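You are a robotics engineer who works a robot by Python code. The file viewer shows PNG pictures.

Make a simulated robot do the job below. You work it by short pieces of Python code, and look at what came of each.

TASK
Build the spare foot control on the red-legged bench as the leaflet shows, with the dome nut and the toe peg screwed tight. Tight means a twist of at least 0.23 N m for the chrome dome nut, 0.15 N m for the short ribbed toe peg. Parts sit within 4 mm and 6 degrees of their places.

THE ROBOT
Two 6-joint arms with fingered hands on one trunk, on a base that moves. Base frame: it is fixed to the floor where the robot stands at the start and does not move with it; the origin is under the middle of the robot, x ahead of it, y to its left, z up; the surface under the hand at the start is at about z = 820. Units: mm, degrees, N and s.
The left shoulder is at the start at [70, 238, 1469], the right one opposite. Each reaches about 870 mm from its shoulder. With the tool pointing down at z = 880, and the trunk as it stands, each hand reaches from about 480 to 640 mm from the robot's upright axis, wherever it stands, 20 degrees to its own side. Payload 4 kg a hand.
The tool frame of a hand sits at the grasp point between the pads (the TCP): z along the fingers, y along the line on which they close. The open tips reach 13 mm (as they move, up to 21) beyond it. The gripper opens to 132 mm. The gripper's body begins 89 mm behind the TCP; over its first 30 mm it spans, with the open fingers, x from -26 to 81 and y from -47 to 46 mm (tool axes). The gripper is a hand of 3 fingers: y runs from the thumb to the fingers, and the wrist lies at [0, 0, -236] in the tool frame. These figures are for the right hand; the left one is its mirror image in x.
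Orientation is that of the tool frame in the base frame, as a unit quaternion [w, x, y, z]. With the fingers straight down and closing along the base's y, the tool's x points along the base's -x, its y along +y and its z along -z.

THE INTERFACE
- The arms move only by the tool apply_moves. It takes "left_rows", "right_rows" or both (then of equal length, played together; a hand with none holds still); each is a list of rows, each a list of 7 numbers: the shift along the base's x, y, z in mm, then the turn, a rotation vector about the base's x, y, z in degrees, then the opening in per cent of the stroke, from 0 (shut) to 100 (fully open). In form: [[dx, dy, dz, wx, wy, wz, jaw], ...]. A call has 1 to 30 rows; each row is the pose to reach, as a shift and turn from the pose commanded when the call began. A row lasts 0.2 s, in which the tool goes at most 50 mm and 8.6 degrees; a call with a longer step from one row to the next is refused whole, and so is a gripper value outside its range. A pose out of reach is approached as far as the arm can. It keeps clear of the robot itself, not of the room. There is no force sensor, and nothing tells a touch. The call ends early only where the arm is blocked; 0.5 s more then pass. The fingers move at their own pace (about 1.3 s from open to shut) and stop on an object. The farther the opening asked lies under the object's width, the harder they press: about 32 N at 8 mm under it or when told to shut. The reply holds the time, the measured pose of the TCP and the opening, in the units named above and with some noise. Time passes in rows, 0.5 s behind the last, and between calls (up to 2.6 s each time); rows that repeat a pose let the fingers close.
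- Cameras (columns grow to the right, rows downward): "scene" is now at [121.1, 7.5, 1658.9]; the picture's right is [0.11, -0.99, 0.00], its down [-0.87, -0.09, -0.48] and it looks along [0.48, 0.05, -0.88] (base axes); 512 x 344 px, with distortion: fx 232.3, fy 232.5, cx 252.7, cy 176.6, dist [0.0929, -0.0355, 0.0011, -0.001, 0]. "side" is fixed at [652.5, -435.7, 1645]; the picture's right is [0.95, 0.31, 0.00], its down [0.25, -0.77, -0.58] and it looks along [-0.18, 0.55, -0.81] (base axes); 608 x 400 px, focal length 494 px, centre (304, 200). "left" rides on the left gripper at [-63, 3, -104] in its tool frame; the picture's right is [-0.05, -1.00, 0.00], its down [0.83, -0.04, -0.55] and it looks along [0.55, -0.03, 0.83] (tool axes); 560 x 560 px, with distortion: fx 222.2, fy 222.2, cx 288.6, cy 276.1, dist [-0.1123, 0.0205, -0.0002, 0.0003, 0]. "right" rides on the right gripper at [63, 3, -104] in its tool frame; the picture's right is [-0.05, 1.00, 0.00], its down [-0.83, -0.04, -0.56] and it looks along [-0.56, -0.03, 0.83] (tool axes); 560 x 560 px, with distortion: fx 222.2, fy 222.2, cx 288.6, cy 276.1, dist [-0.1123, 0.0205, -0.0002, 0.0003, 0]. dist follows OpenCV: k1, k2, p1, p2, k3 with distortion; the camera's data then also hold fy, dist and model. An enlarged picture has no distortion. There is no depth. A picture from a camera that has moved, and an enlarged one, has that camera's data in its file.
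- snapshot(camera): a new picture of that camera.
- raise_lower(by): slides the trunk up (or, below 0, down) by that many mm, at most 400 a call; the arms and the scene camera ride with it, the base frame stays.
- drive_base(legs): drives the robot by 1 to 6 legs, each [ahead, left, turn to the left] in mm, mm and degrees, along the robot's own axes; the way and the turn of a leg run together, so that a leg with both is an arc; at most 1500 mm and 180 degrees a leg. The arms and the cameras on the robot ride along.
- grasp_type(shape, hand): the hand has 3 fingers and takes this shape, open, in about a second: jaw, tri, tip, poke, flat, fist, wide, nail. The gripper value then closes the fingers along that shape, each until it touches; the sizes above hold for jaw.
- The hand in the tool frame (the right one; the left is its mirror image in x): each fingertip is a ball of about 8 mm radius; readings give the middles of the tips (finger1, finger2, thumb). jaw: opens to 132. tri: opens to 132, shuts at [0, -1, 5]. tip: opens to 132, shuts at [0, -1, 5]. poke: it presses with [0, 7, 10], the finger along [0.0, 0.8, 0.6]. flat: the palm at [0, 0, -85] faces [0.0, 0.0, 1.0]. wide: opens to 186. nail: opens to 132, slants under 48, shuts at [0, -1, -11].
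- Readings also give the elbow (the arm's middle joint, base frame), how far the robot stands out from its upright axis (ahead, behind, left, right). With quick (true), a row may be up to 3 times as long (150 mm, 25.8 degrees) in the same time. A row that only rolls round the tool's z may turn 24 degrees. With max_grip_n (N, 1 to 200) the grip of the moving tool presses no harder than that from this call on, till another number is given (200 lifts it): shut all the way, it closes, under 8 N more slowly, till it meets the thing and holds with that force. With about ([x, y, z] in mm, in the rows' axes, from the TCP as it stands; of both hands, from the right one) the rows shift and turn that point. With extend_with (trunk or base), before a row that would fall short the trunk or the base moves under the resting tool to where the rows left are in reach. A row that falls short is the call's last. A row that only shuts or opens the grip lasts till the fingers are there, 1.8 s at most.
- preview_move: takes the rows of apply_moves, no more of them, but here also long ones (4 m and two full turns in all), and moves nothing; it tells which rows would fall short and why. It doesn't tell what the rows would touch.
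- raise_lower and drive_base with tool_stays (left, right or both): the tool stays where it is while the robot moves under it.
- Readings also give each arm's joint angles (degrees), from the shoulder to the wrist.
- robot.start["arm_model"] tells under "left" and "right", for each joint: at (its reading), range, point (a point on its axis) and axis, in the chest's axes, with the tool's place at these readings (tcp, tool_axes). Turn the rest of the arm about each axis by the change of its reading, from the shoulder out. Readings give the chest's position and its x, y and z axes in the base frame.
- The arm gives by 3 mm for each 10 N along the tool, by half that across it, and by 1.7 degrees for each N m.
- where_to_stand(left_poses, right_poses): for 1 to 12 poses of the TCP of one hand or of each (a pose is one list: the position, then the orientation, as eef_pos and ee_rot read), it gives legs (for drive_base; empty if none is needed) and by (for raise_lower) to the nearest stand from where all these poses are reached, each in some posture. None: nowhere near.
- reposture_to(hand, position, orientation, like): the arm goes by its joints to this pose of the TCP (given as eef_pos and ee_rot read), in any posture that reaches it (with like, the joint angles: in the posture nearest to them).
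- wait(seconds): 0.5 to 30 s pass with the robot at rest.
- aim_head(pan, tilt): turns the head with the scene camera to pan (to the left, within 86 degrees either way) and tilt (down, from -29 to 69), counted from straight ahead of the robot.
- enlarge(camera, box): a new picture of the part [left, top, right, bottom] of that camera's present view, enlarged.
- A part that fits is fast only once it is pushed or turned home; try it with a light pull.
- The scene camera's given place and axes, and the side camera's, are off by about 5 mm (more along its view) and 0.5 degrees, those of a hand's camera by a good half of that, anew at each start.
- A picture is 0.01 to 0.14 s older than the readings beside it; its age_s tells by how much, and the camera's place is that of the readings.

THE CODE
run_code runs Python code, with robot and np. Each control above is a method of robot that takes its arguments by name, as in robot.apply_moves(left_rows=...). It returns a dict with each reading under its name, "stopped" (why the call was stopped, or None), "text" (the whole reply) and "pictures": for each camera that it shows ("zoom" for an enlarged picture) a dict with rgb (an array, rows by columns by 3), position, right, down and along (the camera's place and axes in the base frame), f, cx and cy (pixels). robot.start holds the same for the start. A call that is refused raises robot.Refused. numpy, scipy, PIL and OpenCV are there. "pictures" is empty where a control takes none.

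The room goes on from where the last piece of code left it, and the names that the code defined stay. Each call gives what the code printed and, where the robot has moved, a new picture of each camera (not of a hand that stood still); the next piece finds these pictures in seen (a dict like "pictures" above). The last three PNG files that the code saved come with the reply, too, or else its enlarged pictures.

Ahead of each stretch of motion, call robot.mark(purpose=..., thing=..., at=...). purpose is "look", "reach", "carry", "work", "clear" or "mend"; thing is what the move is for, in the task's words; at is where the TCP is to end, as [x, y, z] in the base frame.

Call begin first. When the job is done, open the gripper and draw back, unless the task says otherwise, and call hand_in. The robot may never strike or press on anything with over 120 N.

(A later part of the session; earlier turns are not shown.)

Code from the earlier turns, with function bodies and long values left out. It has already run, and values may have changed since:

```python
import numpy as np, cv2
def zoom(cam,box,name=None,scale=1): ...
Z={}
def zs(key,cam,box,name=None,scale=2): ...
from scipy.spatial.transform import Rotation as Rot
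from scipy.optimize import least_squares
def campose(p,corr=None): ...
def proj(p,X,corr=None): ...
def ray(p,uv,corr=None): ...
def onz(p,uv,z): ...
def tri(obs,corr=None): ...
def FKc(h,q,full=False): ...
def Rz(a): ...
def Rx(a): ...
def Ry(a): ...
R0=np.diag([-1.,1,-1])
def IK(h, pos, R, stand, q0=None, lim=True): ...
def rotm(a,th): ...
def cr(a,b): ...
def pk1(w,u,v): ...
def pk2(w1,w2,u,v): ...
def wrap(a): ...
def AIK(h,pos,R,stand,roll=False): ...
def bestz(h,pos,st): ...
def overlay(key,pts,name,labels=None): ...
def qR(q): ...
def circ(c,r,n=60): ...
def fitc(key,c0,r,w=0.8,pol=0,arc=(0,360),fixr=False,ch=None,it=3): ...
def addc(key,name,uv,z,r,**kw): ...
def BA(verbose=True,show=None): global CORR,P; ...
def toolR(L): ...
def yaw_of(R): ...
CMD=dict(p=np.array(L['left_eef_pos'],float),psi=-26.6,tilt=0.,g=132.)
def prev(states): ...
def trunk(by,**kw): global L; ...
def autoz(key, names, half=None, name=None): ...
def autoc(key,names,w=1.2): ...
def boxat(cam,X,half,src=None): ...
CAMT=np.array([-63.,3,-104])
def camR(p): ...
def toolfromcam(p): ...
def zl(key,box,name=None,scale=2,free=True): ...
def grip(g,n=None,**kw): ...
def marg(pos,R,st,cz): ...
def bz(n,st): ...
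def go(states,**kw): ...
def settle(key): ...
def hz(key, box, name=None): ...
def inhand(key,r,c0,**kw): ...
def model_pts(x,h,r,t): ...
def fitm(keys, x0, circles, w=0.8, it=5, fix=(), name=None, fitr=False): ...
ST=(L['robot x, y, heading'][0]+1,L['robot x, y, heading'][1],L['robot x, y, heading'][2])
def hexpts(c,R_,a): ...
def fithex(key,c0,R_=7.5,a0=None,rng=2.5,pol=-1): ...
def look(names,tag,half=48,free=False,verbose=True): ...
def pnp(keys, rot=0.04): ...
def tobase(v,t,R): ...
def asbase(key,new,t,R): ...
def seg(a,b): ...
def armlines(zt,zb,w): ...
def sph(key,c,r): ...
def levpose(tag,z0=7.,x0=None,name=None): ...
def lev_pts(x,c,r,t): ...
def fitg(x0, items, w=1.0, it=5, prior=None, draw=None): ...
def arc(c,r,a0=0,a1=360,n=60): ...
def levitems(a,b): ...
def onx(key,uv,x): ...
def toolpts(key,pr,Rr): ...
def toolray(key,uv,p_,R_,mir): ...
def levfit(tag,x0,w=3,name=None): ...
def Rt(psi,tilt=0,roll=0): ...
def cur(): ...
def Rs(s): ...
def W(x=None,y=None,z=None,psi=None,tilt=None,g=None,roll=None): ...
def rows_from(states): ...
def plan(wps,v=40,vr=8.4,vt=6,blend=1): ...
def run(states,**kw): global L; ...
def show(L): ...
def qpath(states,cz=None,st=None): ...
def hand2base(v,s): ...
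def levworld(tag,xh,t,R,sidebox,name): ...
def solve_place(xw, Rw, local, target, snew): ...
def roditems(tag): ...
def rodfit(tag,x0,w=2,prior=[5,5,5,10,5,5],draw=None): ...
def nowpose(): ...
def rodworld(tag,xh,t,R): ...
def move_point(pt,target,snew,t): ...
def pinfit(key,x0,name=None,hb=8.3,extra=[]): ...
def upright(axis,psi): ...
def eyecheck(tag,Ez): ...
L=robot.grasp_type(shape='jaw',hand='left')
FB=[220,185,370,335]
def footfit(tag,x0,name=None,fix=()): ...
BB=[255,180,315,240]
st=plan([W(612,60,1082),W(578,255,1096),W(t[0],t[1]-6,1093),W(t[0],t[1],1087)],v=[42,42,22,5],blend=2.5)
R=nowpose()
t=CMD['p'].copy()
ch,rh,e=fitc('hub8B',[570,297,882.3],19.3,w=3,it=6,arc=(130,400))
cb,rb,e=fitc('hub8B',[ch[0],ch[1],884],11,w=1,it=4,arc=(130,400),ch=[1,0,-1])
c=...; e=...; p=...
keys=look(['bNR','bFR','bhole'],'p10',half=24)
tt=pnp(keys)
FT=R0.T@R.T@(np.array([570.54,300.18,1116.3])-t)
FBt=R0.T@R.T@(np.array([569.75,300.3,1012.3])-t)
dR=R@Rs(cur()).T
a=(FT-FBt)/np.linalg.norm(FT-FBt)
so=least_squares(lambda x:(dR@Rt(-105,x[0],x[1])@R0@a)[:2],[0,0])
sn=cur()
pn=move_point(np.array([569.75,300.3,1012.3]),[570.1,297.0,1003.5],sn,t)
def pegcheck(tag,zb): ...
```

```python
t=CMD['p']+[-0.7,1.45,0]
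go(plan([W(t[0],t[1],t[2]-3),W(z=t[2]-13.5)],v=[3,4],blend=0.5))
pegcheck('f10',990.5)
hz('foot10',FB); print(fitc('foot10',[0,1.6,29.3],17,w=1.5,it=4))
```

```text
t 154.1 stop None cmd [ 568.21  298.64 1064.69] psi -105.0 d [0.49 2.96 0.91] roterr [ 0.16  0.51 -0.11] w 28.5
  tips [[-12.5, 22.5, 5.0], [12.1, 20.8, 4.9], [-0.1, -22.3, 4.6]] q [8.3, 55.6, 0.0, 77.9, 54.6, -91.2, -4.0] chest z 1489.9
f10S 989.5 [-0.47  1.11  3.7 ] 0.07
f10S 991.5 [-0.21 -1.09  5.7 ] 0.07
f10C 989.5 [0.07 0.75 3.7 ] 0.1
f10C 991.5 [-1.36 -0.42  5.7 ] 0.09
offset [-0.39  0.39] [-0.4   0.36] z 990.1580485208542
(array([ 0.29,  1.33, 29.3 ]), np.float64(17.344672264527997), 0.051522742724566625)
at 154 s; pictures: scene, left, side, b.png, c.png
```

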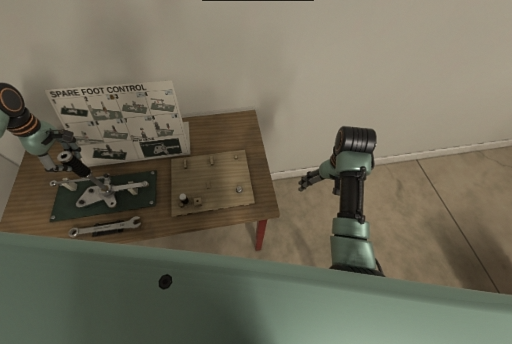

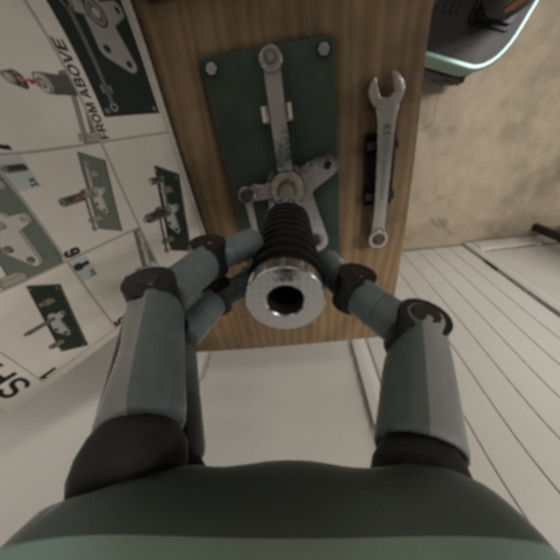

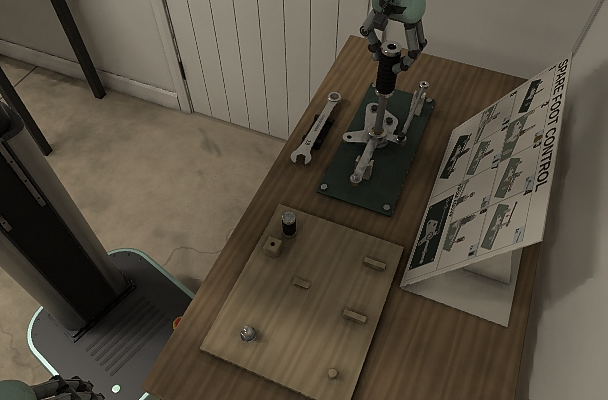

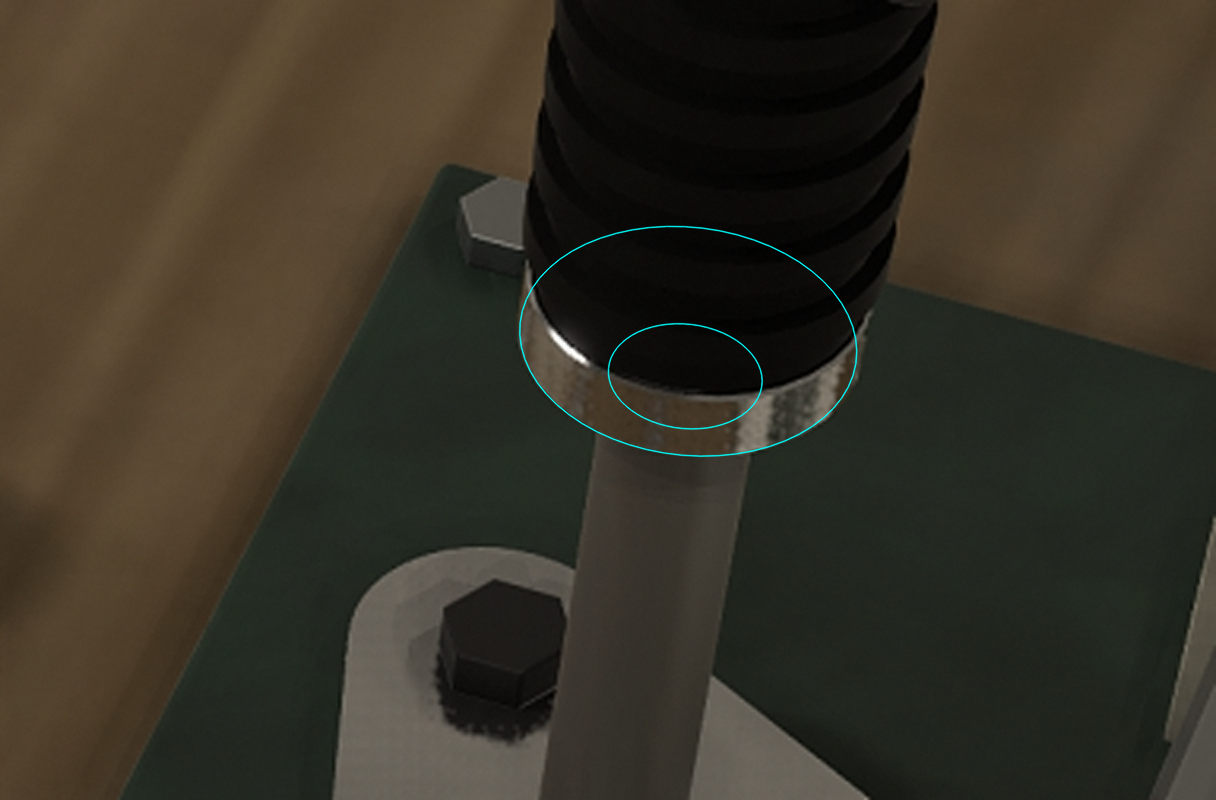

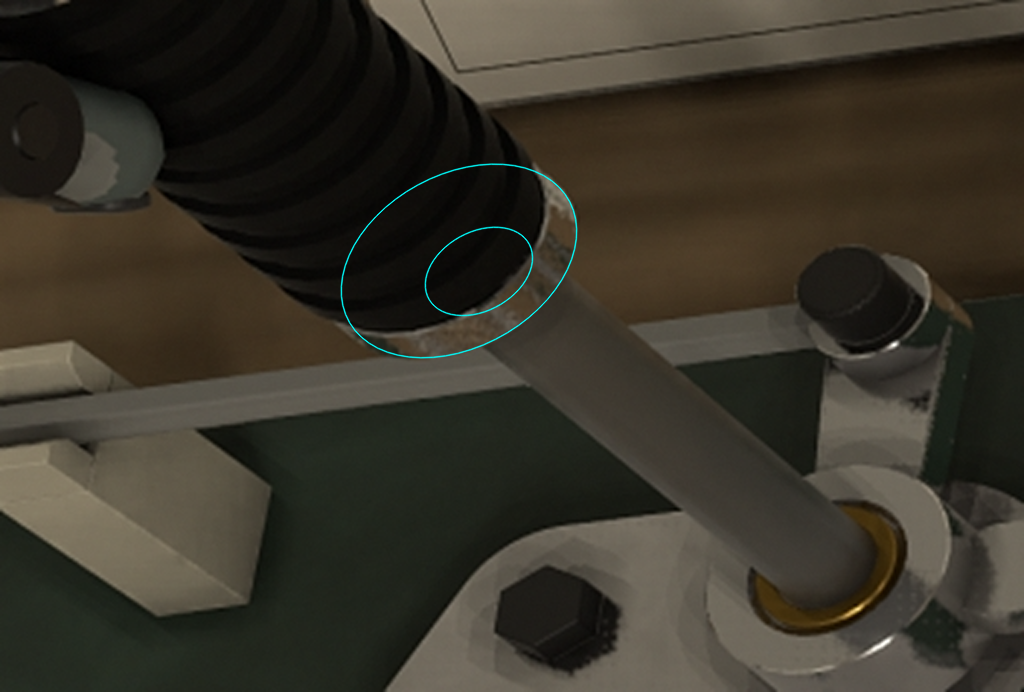

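```python
t=CMD['p']+[0.35,-0.3,0]
go(plan([W(t[0],t[1],t[2]-2),W(z=t[2]-10),W(z=t[2]-36)],v=[2,3,7],blend=0.5))
pegcheck('f11',954.2)
hz('foot11',FB); print(fitc('foot11',[0,1.6,29.3],17,w=1.5,it=4))
```

```text
t 156.0 stop None cmd [ 568.56  298.34 1028.69] psi -105.0 d [-0.36 -0.24  1.51] roterr [-0.05  0.2  -0.21] w 28.5
  tips [[-12.5, 22.5, 5.0], [11.9, 20.9, 3.6], [-0.6, -23.3, 4.4]] q [8.5, 51.5, 0.0, 74.0, 50.7, -87.9, -6.5] chest z 1489.9
f11S 953.2 [  0.12   0.45 -32.6 ] 0.06
f11S 955.2 [  0.36  -1.62 -30.6 ] 0.06
f11C 953.2 [  0.22   0.18 -32.6 ] 0.09
f11C 955.2 [ -1.13  -0.94 -30.6 ] 0.09
offset [0.15 0.19] [0.05 0.03] z 953.4510537993218
(array([ 0.84,  0.98, 29.3 ]), np.float64(17.44618209177046), 0.12425277922771408)
at 156 s; pictures: scene, left, side, b.png, c.png
```

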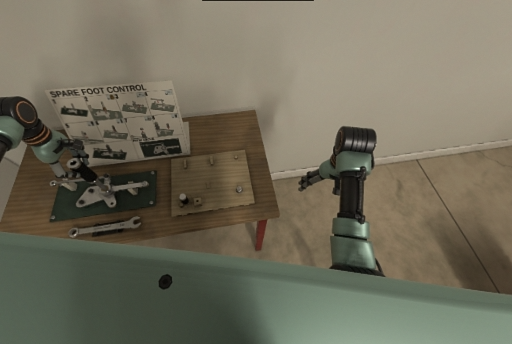

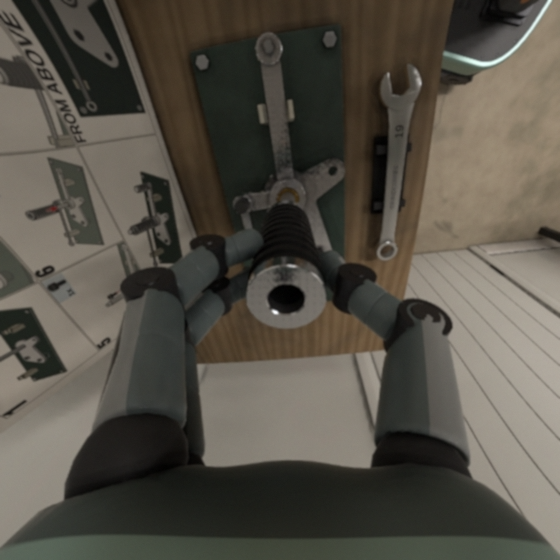

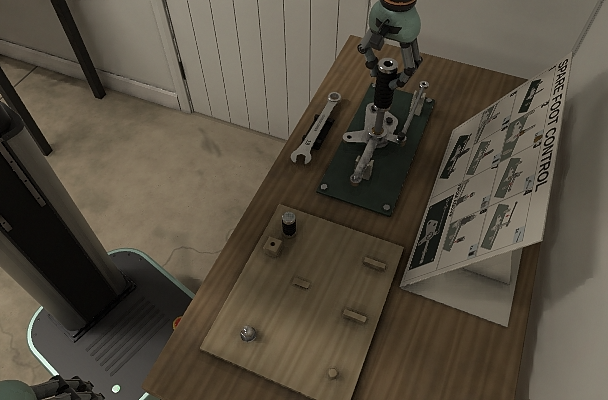

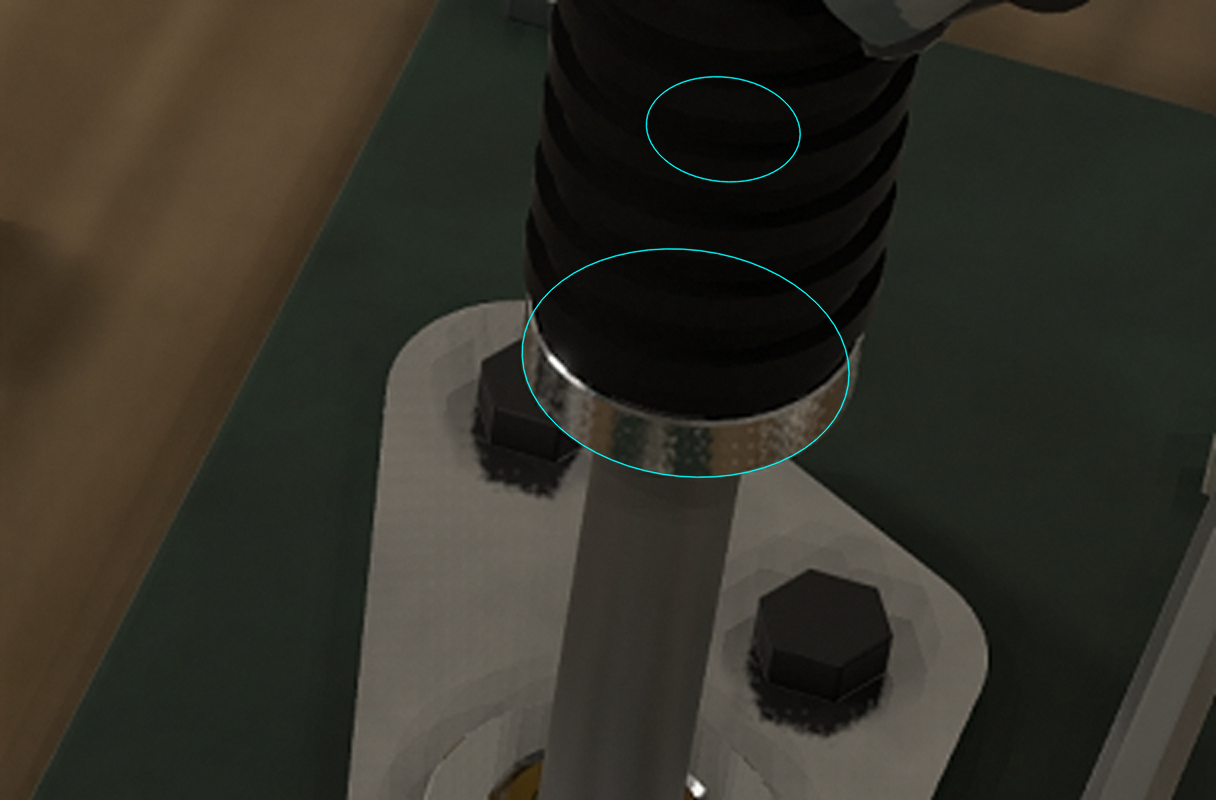

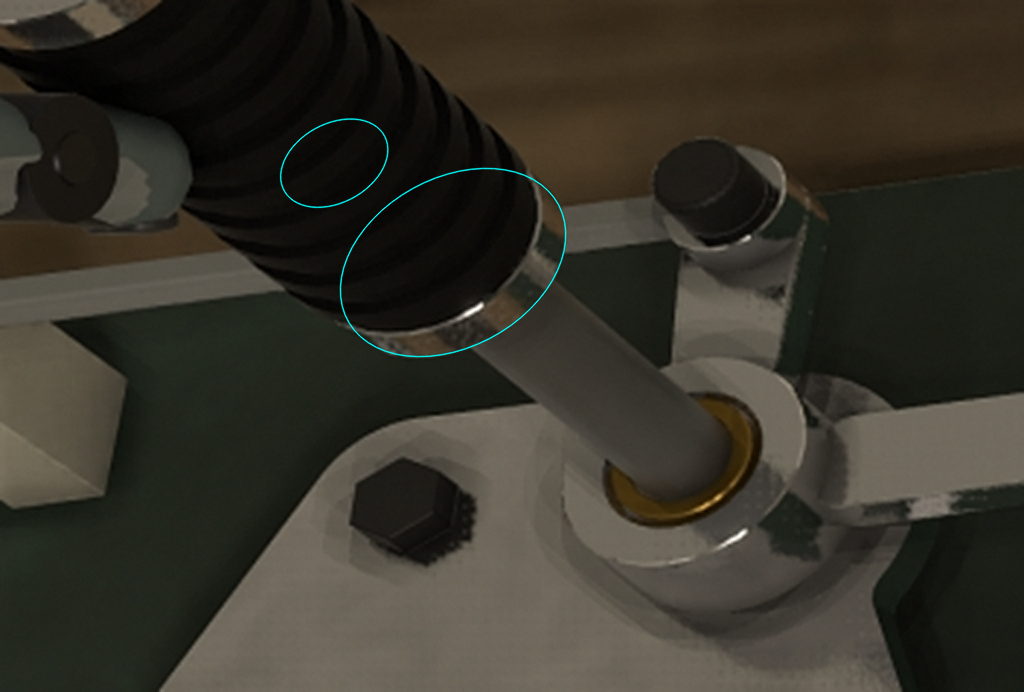

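```python
t=CMD['p']
go(plan([W(t[0]+0.1,t[1]+0.8,1000),W(z=966),W(z=958.3)],v=[10,10,3],blend=1))
pegcheck('f12',884.2)
hz('foot12',FB,'a.png'); print(fitc('foot12',[0,1.6,29.3],17,w=1.5,it=4))
```

```text
t 158.3 stop None cmd [568.66 299.14 958.3 ] psi -105.0 d [0.04 1.66 2.2 ] roterr [-0.05  0.2  -0.21] w 28.2
  tips [[-12.5, 22.5, 5.0], [12.8, 21.9, 4.9], [-0.1, -22.5, 3.4]] q [11.9, 43.7, 0.0, 61.6, 43.2, -80.6, -13.5] chest z 1489.9
f12S 883.2 [  -1.46   -1.88 -102.6 ] 0.2
f12S 885.2 [   0.19   -0.6  -100.6 ] 0.1
f12C 883.2 [   0.22   -2.65 -102.6 ] 0.18
f12C 885.2 [  -1.05   -3.65 -100.6 ] 0.18
offset [-1.08 -1.59] [-0.07 -2.88] z 883.6599237309622
(array([ 0.26,  1.5 , 29.3 ]), np.float64(17.33323154732013), 0.06377310409753933)
at 158 s; pictures: scene, left, side, b.png, c.png, a.png
```

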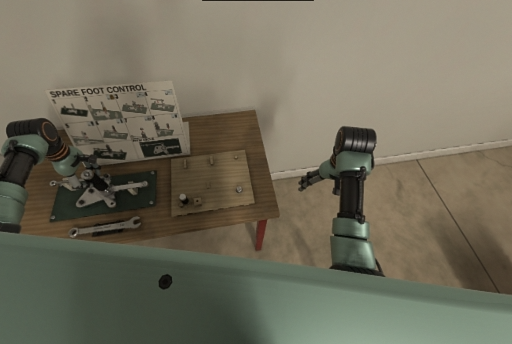

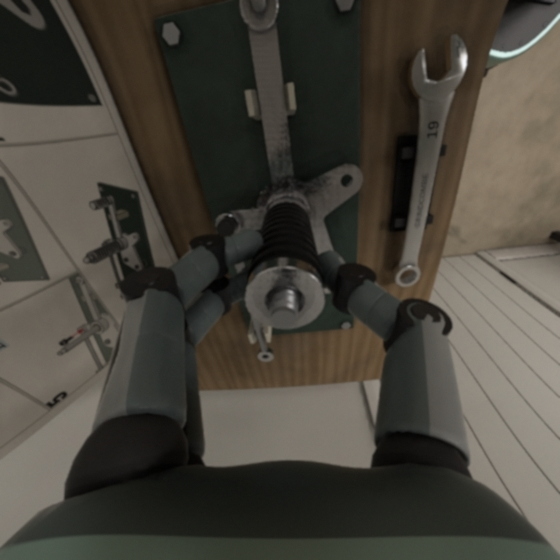

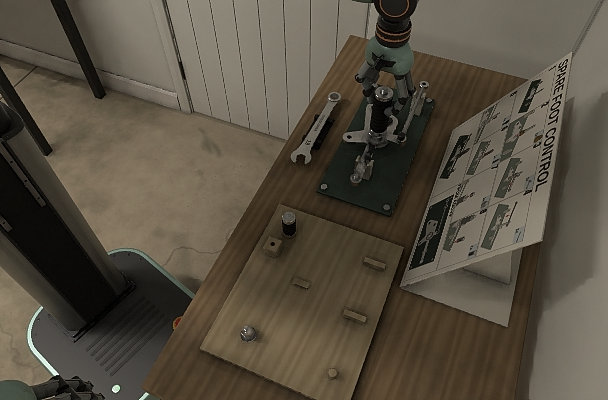

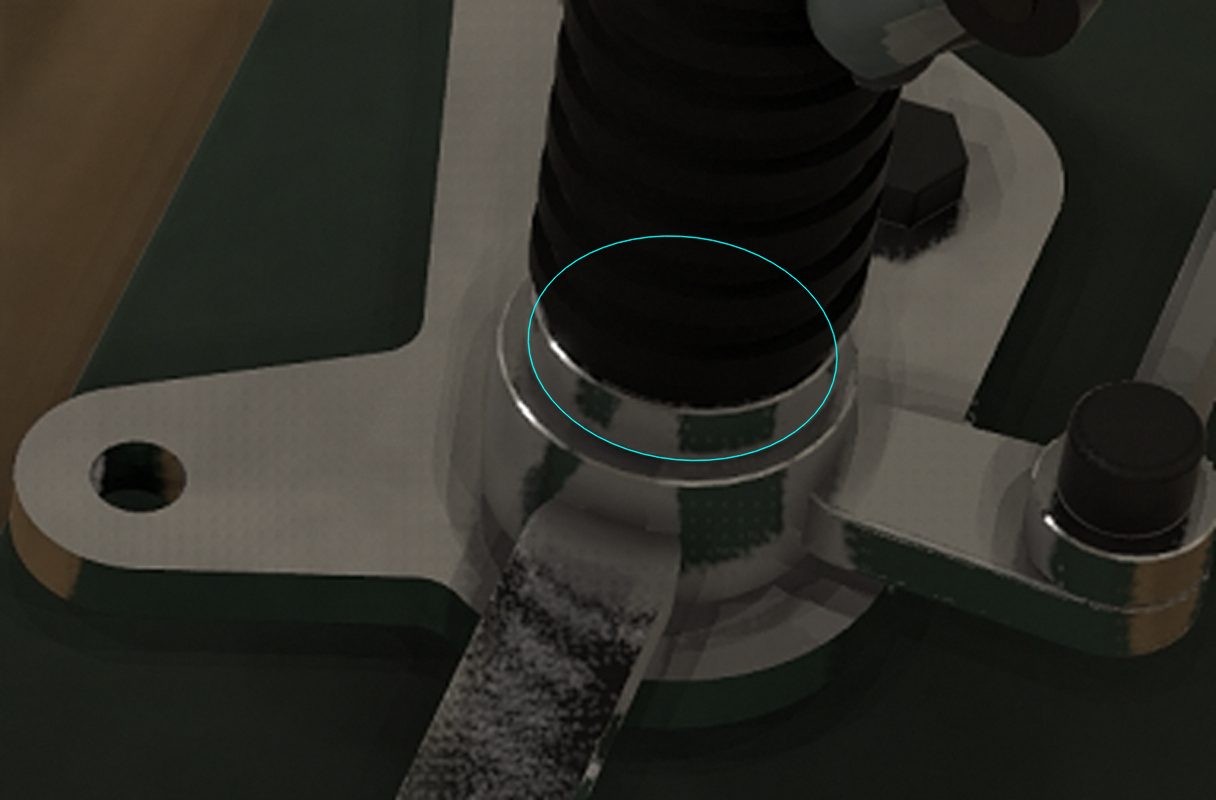

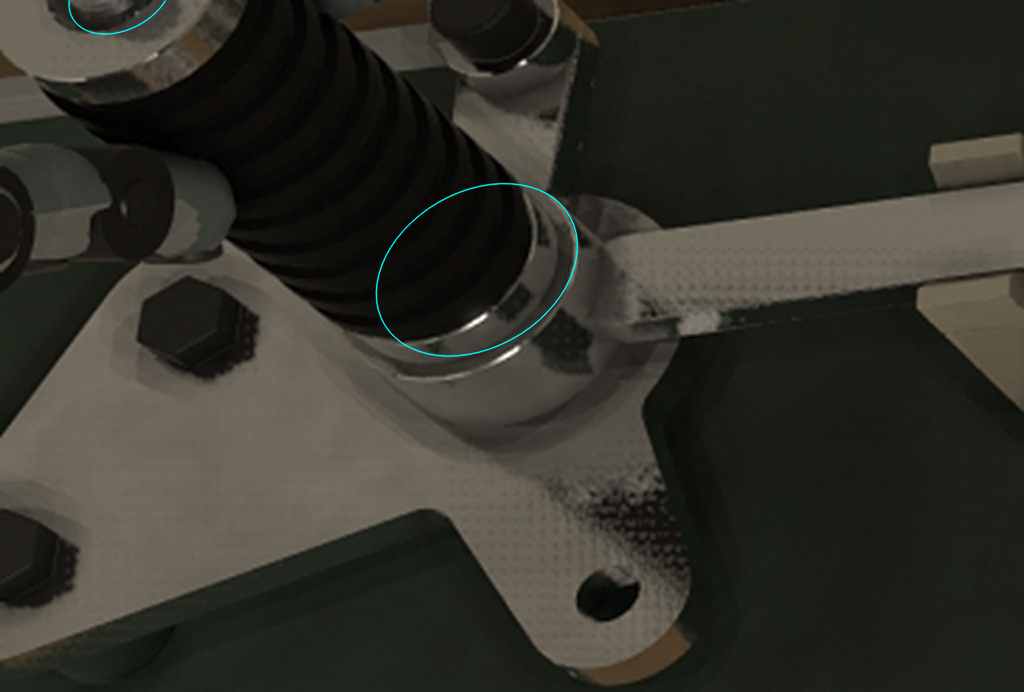

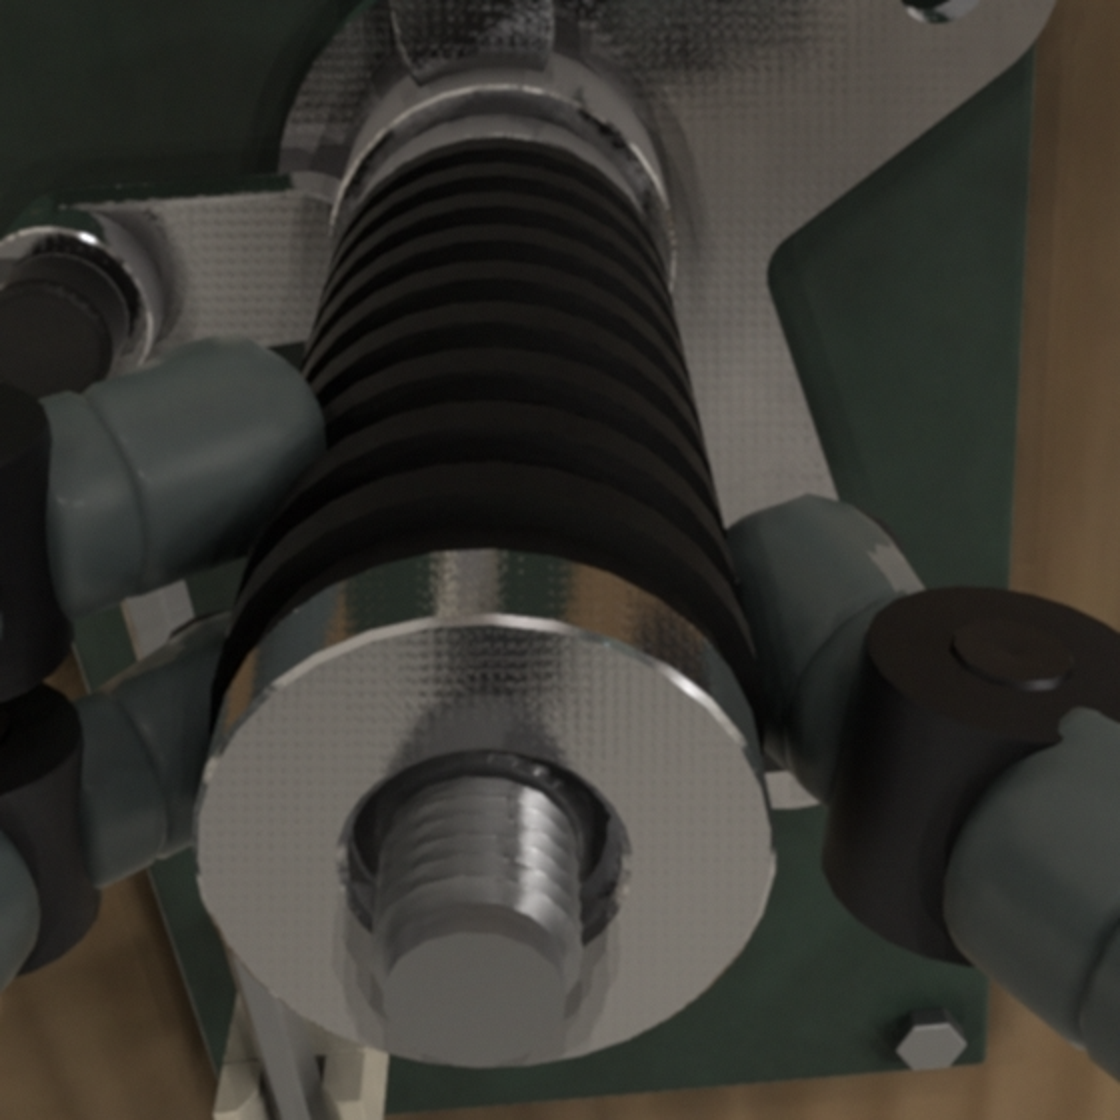

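```python
keys=look(['bFR','bhole','bNL'],'p11',half=26); tt=pnp(keys)
R=nowpose(); hz('foot12t',[250,255,330,335]); asbase('foot12t','foot12T',tt,R); p=Z['foot12T']
c,r,e=fitc('foot12T',[570,300.3,989],17,w=1.5,it=5,arc=(-200,30)); print('peg top',c,r,e)
for zz in (999,1000,1001):
    print(fitc('foot12T',onz(p,proj(p,[570,300.3,1000]),zz),5,w=1.2,it=5))
overlay('foot12T',[circ(c,r),circ(np.array([569.9,300.2,1000]),5)],'a.png')
p=Z['nut1']
for zz in (843,845,847):
    cs=np.array([onz(p,u,zz) for u in [(388,672),(385,497),(553,393),(690,447)]]); d=np.diff(cs,axis=0)
    print(zz,np.linalg.norm(d,axis=1),np.degrees(np.arctan2(d[:,1],d[:,0])),(cs[0]+cs[3])/2)
print(fitc('nut1',onz(p,(460,527),833.5),13.5,w=1.5,arc=(-120,100),it=5))
for cz in (1450,1490):
  print(np.round(qpath([[463,-179,z,0,0,30,0] for z in (950,900,847)],cz),0))
```

```text
bFR [ 0.78 -0.28  0.  ] a -4.8 R 7.02 s 405
bhole [0.1  0.68 0.  ] r 5.47 e 0.02
bNL [0.27 2.46 0.  ] a 55.3 R 7.12 s 294
pnp tcp [568.54 300.6  959.33] minus cmd [-0.12  1.46  1.03] rot [-0.04 -0.01  0.02] res mm [-0.06  0.01  0.04  0.06  0.02 -0.07]
peg top [569.61 299.58 989.  ] 17.133041004622363 0.025774575361019878
(array([570.29, 300.99, 999.  ]), np.float64(5.091556023671176), 0.07120105330575044)
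(array([ 570.05,  300.01, 1000.  ]), np.float64(5.0113853572845795), 0.06994120724775744)
(array([ 569.79,  299.04, 1001.  ]), np.float64(4.931687010011439), 0.07355307800007586)
843 [11.77 11.23 10.87] [ -84.1  -157.82  149.89] [ 462.02 -178.36  843.  ]
845 [11.68 11.15 10.79] [ -84.1  -157.82  149.89] [ 463.05 -178.96  845.  ]
847 [11.59 11.06 10.71] [ -84.1  -157.82  149.89] [ 464.08 -179.56  847.  ]
(array([ 462.82, -178.66,  833.5 ]), np.float64(13.431037490934045), 0.03484703446977726)
[[ 19. -19.   0.  78. -18. -97. 115.   4.]
 [ 19. -17.   0.  69. -16. -89. 117.   6.]
 [ 22. -15.   0.  56. -14. -79. 120.   8.]]
[[ 19. -18.   0.  71. -17. -91. 117.   5.]
 [ 21. -16.   0.  59. -15. -81. 119.   7.]
 [ 26. -14.   0.  42. -13. -69. 122.   9.]]
at 158 s; pictures: c.png, a.png
```

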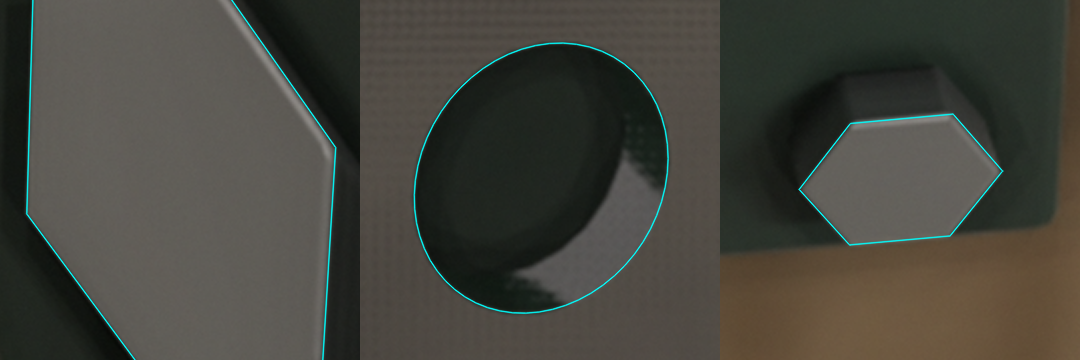

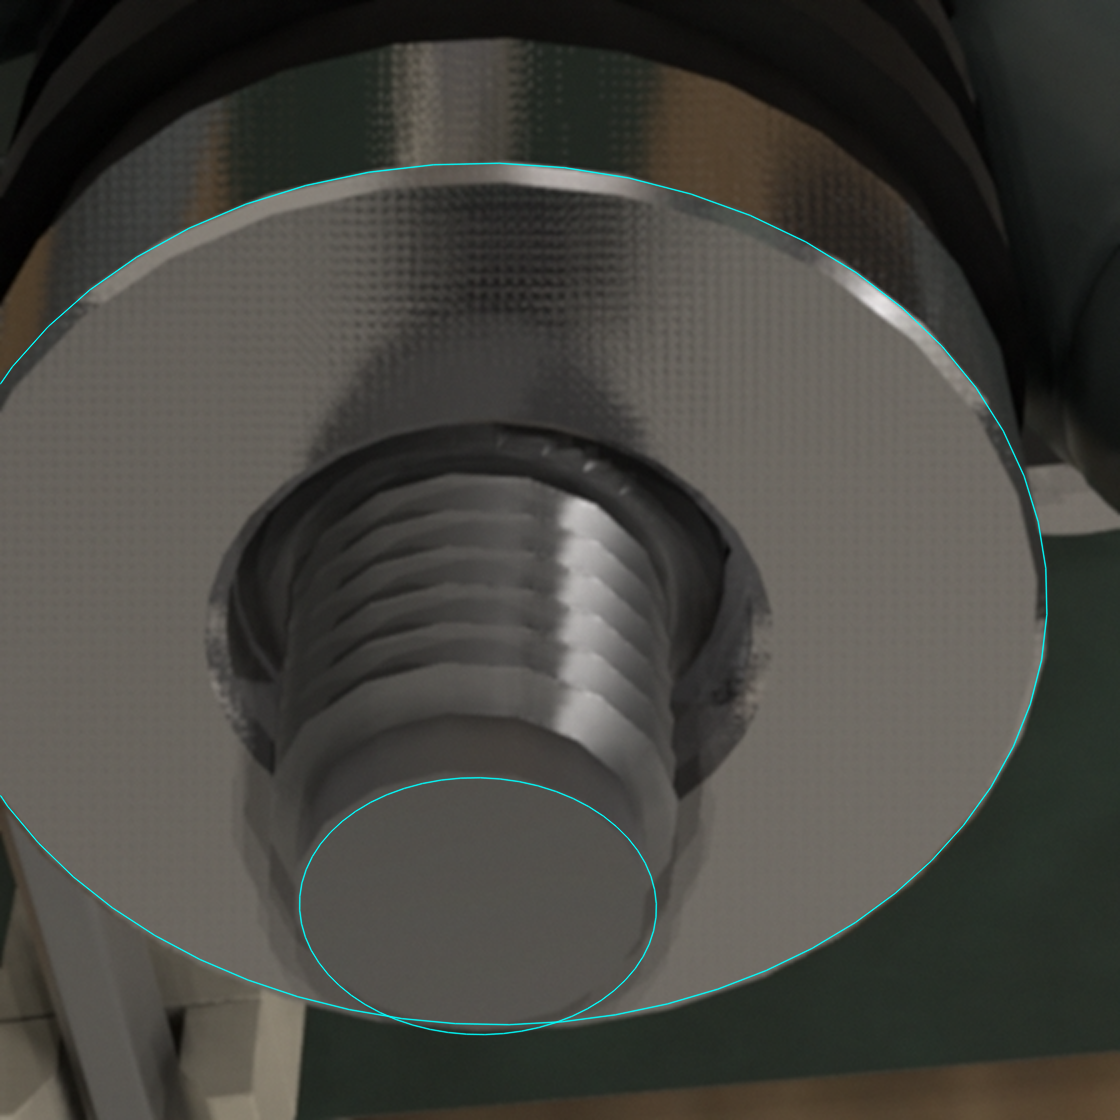

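```python
robot.mark(purpose='clear',thing='long ribbed foot peg',at=[568.7,299,1025])
s=cur(); s[5]=48; s[2]+=1
go(np.array([s]))
st1=plan([W(z=1030)],v=30,blend=1)
save=dict(CMD)
st=plan([W(z=1026),W(555,230,1030,-100,0,44,0),W(475,-120,915,-38,0,36),W(462,-180.5,885,-31,0,34)],v=[30,45,45,20],blend=1.5)
q=qpath(st); print(np.round(np.c_[st[:,:4],q],0))
go(st[:3])
robot.mark(purpose='reach',thing='chrome dome nut',at=[463,-179,847.5])
go(st[3:])
src=robot.snapshot(camera='left')['pictures']['left']
zl('nut2',boxat('left',[463,-179,845],32,src),'a.png',free=False)
zs('nutS','side',boxat('side',[463,-179,845],25),'b.png')
```

```text
t 158.9 stop None cmd [568.66 299.14 959.3 ] psi -105.0 d [0.14 2.56 0.9 ] roterr [-0.07  0.04 -0.11] w 31.7
  tips [[-12.5, 23.8, 5.4], [12.7, 23.5, 4.3], [-0.2, -24.8, 5.0]] q [12.0, 43.7, 0.0, 61.6, 43.2, -80.6, -13.5] chest z 1489.0
[[ 569.  299.  969. -105.   13.   44.    0.   61.   43.  -81.  -13.   34.]
 [ 569.  299.  994. -105.   11.   47.    0.   66.   46.  -84.  -11.   31.]
 [ 567.  293. 1018. -105.   10.   49.    0.   71.   48.  -87.   -7.   28.]
 [ 561.  263. 1028. -102.    9.   48.    0.   77.   47.  -90.   -0.   25.]
 [ 553.  221. 1025.  -98.    9.   43.    0.   82.   43.  -94.    8.   21.]
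 [ 544.  182. 1014.  -91.    9.   37.    0.   85.   37.  -96.   17.   19.]
 [ 535.  142. 1001.  -84.   10.   31.    0.   87.   30.  -97.   25.   18.]
 [ 526.  102.  988.  -77.   10.   24.    0.   88.   24.  -98.   33.   17.]
 [ 517.   62.  975.  -70.   11.   17.    0.   87.   17.  -98.   40.   17.]
 [ 508.   23.  962.  -63.   12.   10.    0.   86.   10.  -97.   47.   18.]
 [ 499.  -17.  949.  -56.   12.    4.    0.   83.    4.  -96.   54.   19.]
 [ 489.  -57.  936.  -49.   14.   -2.    0.   79.   -2.  -93.   62.   21.]
 [ 481.  -96.  923.  -42.   15.   -7.    0.   74.   -7.  -90.   71.   16.]
 [ 474. -125.  912.  -38.   17.  -11.    0.   69.  -10.  -87.   77.   12.]
 [ 470. -144.  903.  -35.   18.  -12.    0.   66.  -12.  -84.   81.   11.]
 [ 466. -160.  895.  -33.   19.  -14.    0.   61.  -13.  -82.   85.    9.]
 [ 463. -175.  888.  -32.   21.  -15.    0.   57.  -14.  -79.   88.    8.]
 [ 462. -180.  885.  -31.   22.  -15.    0.   55.  -15.  -78.   89.    8.]]
t 160.3 stop None cmd [ 567.36  292.57 1018.25] psi -104.5 d [-1.16  1.33  0.85] roterr [-0.   -0.09 -0.18] w 47.8
  tips [[-11.8, 31.8, 4.2], [11.5, 32.6, 5.2], [0.0, -32.8, 3.5]] q [8.5, 50.0, 0.0, 73.5, 49.2, -87.2, -6.1] chest z 1489.0
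NOT RUN: left hand would fall short: row 11, 12, 13, 14, 15 (row 11: the arm would meet the robot's body; short by 15.0 mm and 2.0 degrees; no clear posture reaches the last pose from here; it does with the base 0.0 mm ahead and -100.0 to the left; it does with the tool turned by [-13.0, 8.0, 0.0] degrees about the base axes; with extend_with the robot looks for a place from which the rows are in reach)
left fingertips at the last pose, as now bent (base frame): [[488.0, -157.0, 881.0], [468.0, -145.0, 8
at 160 s; pictures: scene, left, side, a.png, b.png
```

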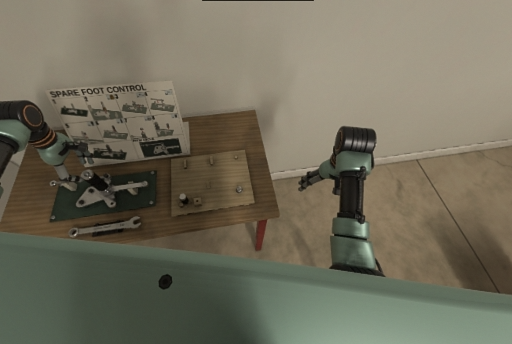

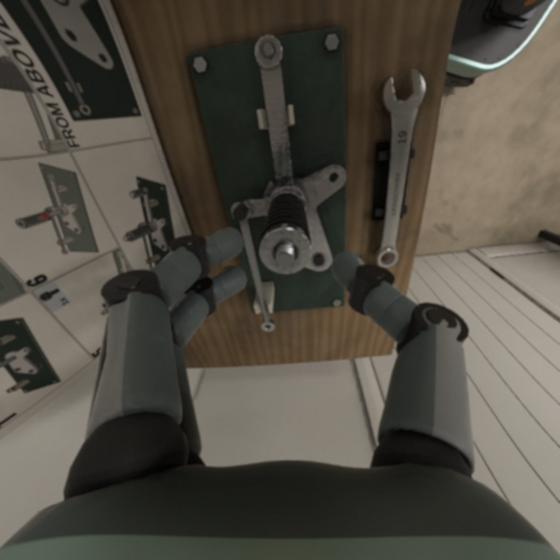

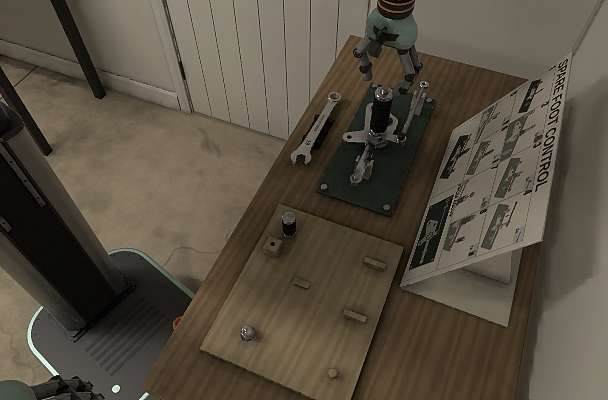

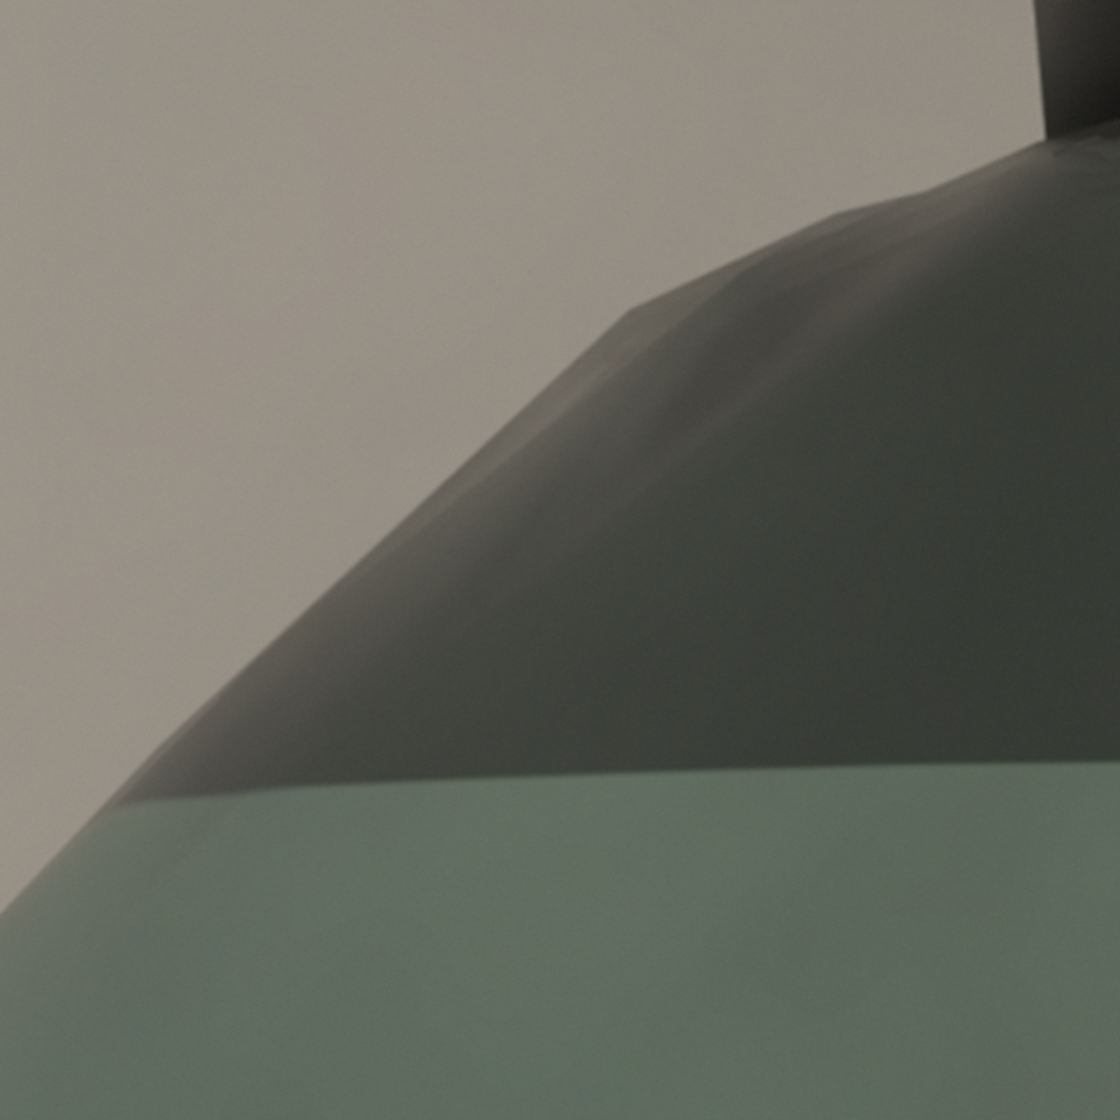

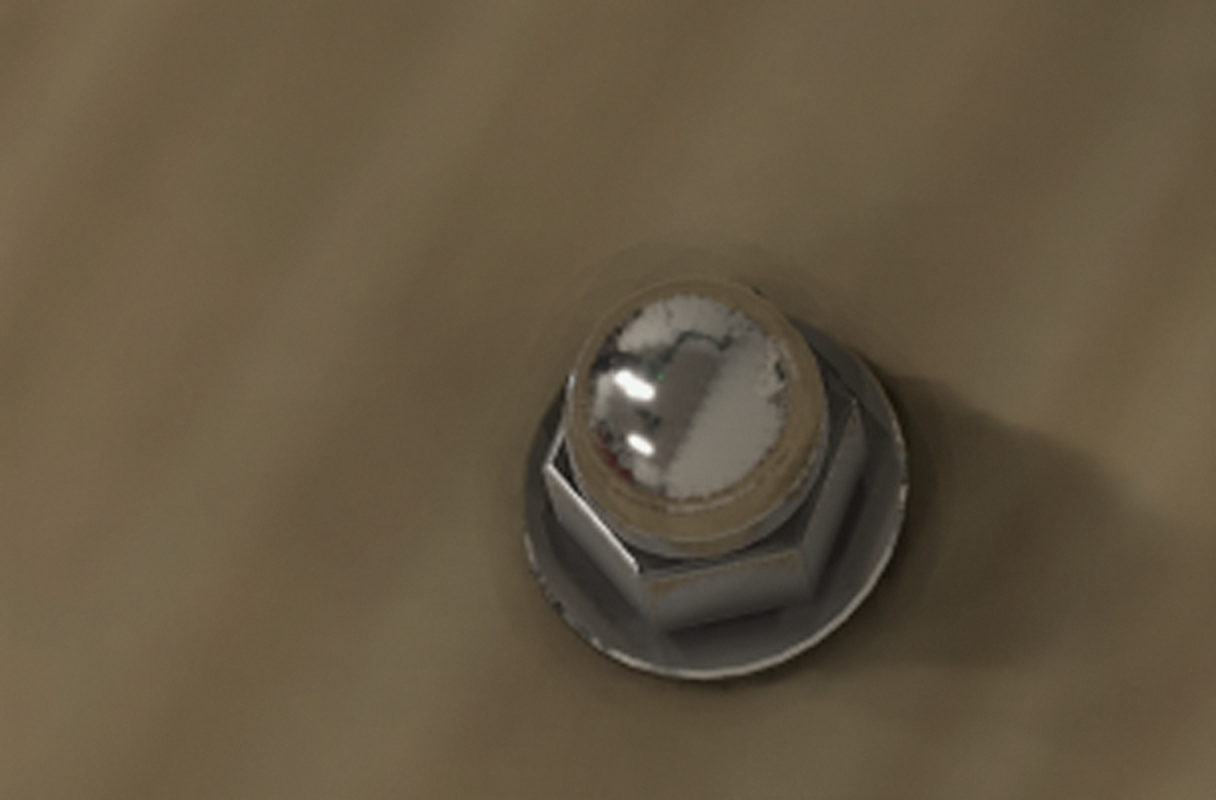

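```python
print(L['text'][:1800])
poses=[[463,-179,900,-30,0,30,0],[463,-179,847,-30,0,30,0],[570,300,1040,50,0,30,0],[570,300,1000,50,0,30,0],[464,33,930,-60,0,30,0],[464,33,870,-60,0,30,0],[557,166,950,50,0,30,0],[557,166,915,50,0,30,0]]
for dth in (0,-10,-13,-16):
    print(dth); print(np.round(qpath(poses,1489,(ST[0],ST[1],ST[2]+dth)),0))
def quat(s):
    q=Rot.from_matrix(Rs(np.array(s,float))).as_quat(); return [*map(float,s[:3]),*map(float,[q[3],q[0],q[1],q[2]])]
print(robot.where_to_stand(left_poses=[quat(s) for s in poses])['text'])
```

```text
t: 160.3
left_eef_pos: [566.2, 293.9, 1019.1]
left_ee_rot: [0.003, 0.792, 0.611, 0.003]
left_grip_width: 47.8
left_shape: jaw
left_fingertips: [[-11.8, 31.8, 4.2], [11.5, 32.6, 5.2], [0.0, -32.8, 3.5]]
left_joint angles: [8.5, 50.0, 0.0, 73.5, 49.2, -87.2, -6.1]
left_elbow: [247.9, 314.9, 1291.7]
right_eef_pos: [320.0, -435.5, 1010.1]
right_ee_rot: [0.0, 0.184, 0.983, 0.0]
right_grip_width: 132.0
right_shape: jaw
right_fingertips: [[12.0, 74.1, 4.7], [-12.1, 73.5, 5.5], [-0.4, -74.9, 4.5]]
right_joint angles: [10.6, -7.9, 0.0, 96.6, -8.1, -107.2, -91.0]
right_elbow: [26.4, -325.0, 1182.8]
left joints allow a turn about the tool's z of: [160.0, -170.0]
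trunk travel left (down, up): [-935.0, 5.0]
robot x, y, heading: [-50.4, -87.0, -21.2]
stands out: [509.0, 266.0, 620.0, 298.0]
chest position: [-44.3, -86.0, 1489.0]
chest axes: [[0.9326, -0.361, -0.0022], [0.361, 0.9326, -0.0012], [0.0025, 0.0004, 1.0]]
head pan, tilt: [6.0, 61.3]
0
[[ 21. -16.   0.  60. -15. -81.  89.   7.]
 [ 26. -14.   0.  42. -13. -69.  92.   9.]
 [ 11.  51.   0.  72.  50. -89. 147.  25.]
 [ 12.  47.   0.  66.  46. -85. 144.  28.]
 [  3.  10.   0.  90.  10. -94.  51.  21.]
 [  5.   8.   0.  78.   8. -83.  49.  31.]
 [ 14.  29.   0.  72.  28. -88. 152.  20.]
 [ 15.  27.   0.  64.  26. -82. 150.  22.]]
-10
[[ 13.  -7.   0.  73.  -6. -86.  93.  16.]
 [ 16.  -6.   0.  59.  -6. -75.  94.  17.]
 [-49.  97.   0.  77. 111. -44. 153.  17.]
 [-16.  68.   0.  72.  74. -68. 153.  19.]
 [ -8.  25.   0.  97.  25. -89.  64.  26.]
 [ -6.  20.   0.  85.  21. -80.  60.  35.]
 [ -3.  46.   0.  79.  47. -79. 163.   9.]
 [ -1.  41.   0.  72.  43. -76. 159.  13.]]
-13
[[ 11.  -3.   0.  76.  -3. -87.  95.  20.]
 [ 14.  -3.   0.  63.  -3. -77.  96.  20.]
 [ nan  nan  nan  nan  nan  nan  nan -99.]
 [-31.  76.   0.  73.  87. -57. 154.  18.]
 [-12.  30.   0.  99.  30. -86.  69.  29.]
 [ -9.  24.   0.  87.  24. -78.  63.  37.]
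 [-10.  51.   0.  81.  53. -75. 167.   5.]
 [ -7.  46.   0.  74.  48. -73. 162.  10.]]
-16
[[  9.  -0.   0.  79.  -0. -88.  97.  23.]
 [ 11.  -0.   0.  66.  -0. -77.  97.  23.]
 [ nan  nan  nan  nan  nan  nan  nan -99.]
 [ nan  nan  nan  nan  nan  nan  nan -99.]
 [-16.  35.   0. 101.  34. -83.  73.  32.]
 [-13.  28.   0.  89.  28. -76.  67.  39.]
 [-17.  57.   0.  82.  60. -69. 170.   2.]
 [-13.  50.   0.  75.  54. -68. 165.   7.]]
legs: None
by: None
at 160 s; pictures: scene, side
```

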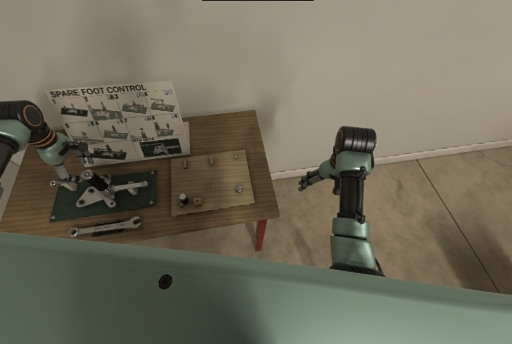

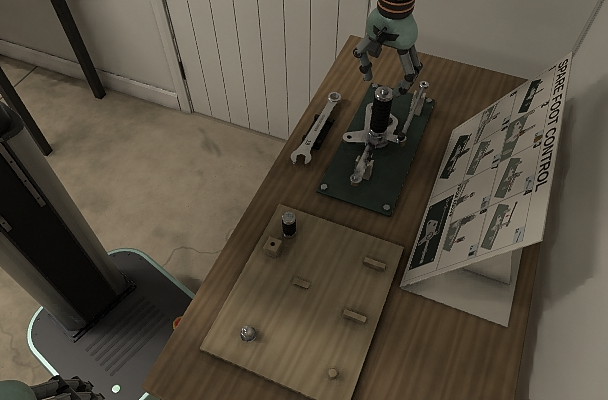

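```python
def ok(s,via=None):
    sts=[via or [520,60,970,-70,0,40,0],s]
    r=robot.preview_move(left_rows=rows_from(np.array(sts,float))); return 'every row is in reach' in r['text'], r['text'][:130]
for x,z in ((440,900),(480,900),(500,900),(520,920),(540,960),(570,1000),(600,1060)):
    lo,hi=-330,-20
    for i in range(6):
        m=(lo+hi)/2
        o,tx=ok([x,m,z,-30,0,40,0])
        if o: hi=m
        else: lo=m; last=tx
    print(x,z,round(hi),np.round(qpath([[x,hi,z,-30,0,40,0]])[0],1),last[40:110])
```

```text
440 900 -98 [  8.4  -9.8   0.   78.3  -9.7 -87.1  83.2  13.2] : the arm would meet the robot's body; short by 7.0 mm and 2.0 degrees
480 900 -122 [ 17.9  -9.4   0.   65.7  -9.  -84.1  85.1  13.6] : the arm would meet the robot's body; short by 8.0 mm and 2.0 degrees
500 900 -160 [ 26.3 -11.5   0.   52.6 -10.5 -79.7  88.3  11.5] : the arm would meet the robot's body; short by 4.0 mm and 1.0 degrees
520 920 -248 [ nan  nan  nan  nan  nan  nan  nan -99.] : the arm is stretched; short by 6.0 mm and 1.0 degrees; no clear post
540 960 -257 [ nan  nan  nan  nan  nan  nan  nan -99.] : the arm is stretched; short by 5.0 mm and 0.0 degrees; no clear post
570 1000 -252 [ nan  nan  nan  nan  nan  nan  nan -99.] : the arm is stretched; short by 7.0 mm and 1.0 degrees; the last pose
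600 1060 -248 [ nan  nan  nan  nan  nan  nan  nan -99.] : the arm is stretched; short by 6.0 mm and 1.0 degrees; the last pose
at 160 s; pictures: scene, side
```

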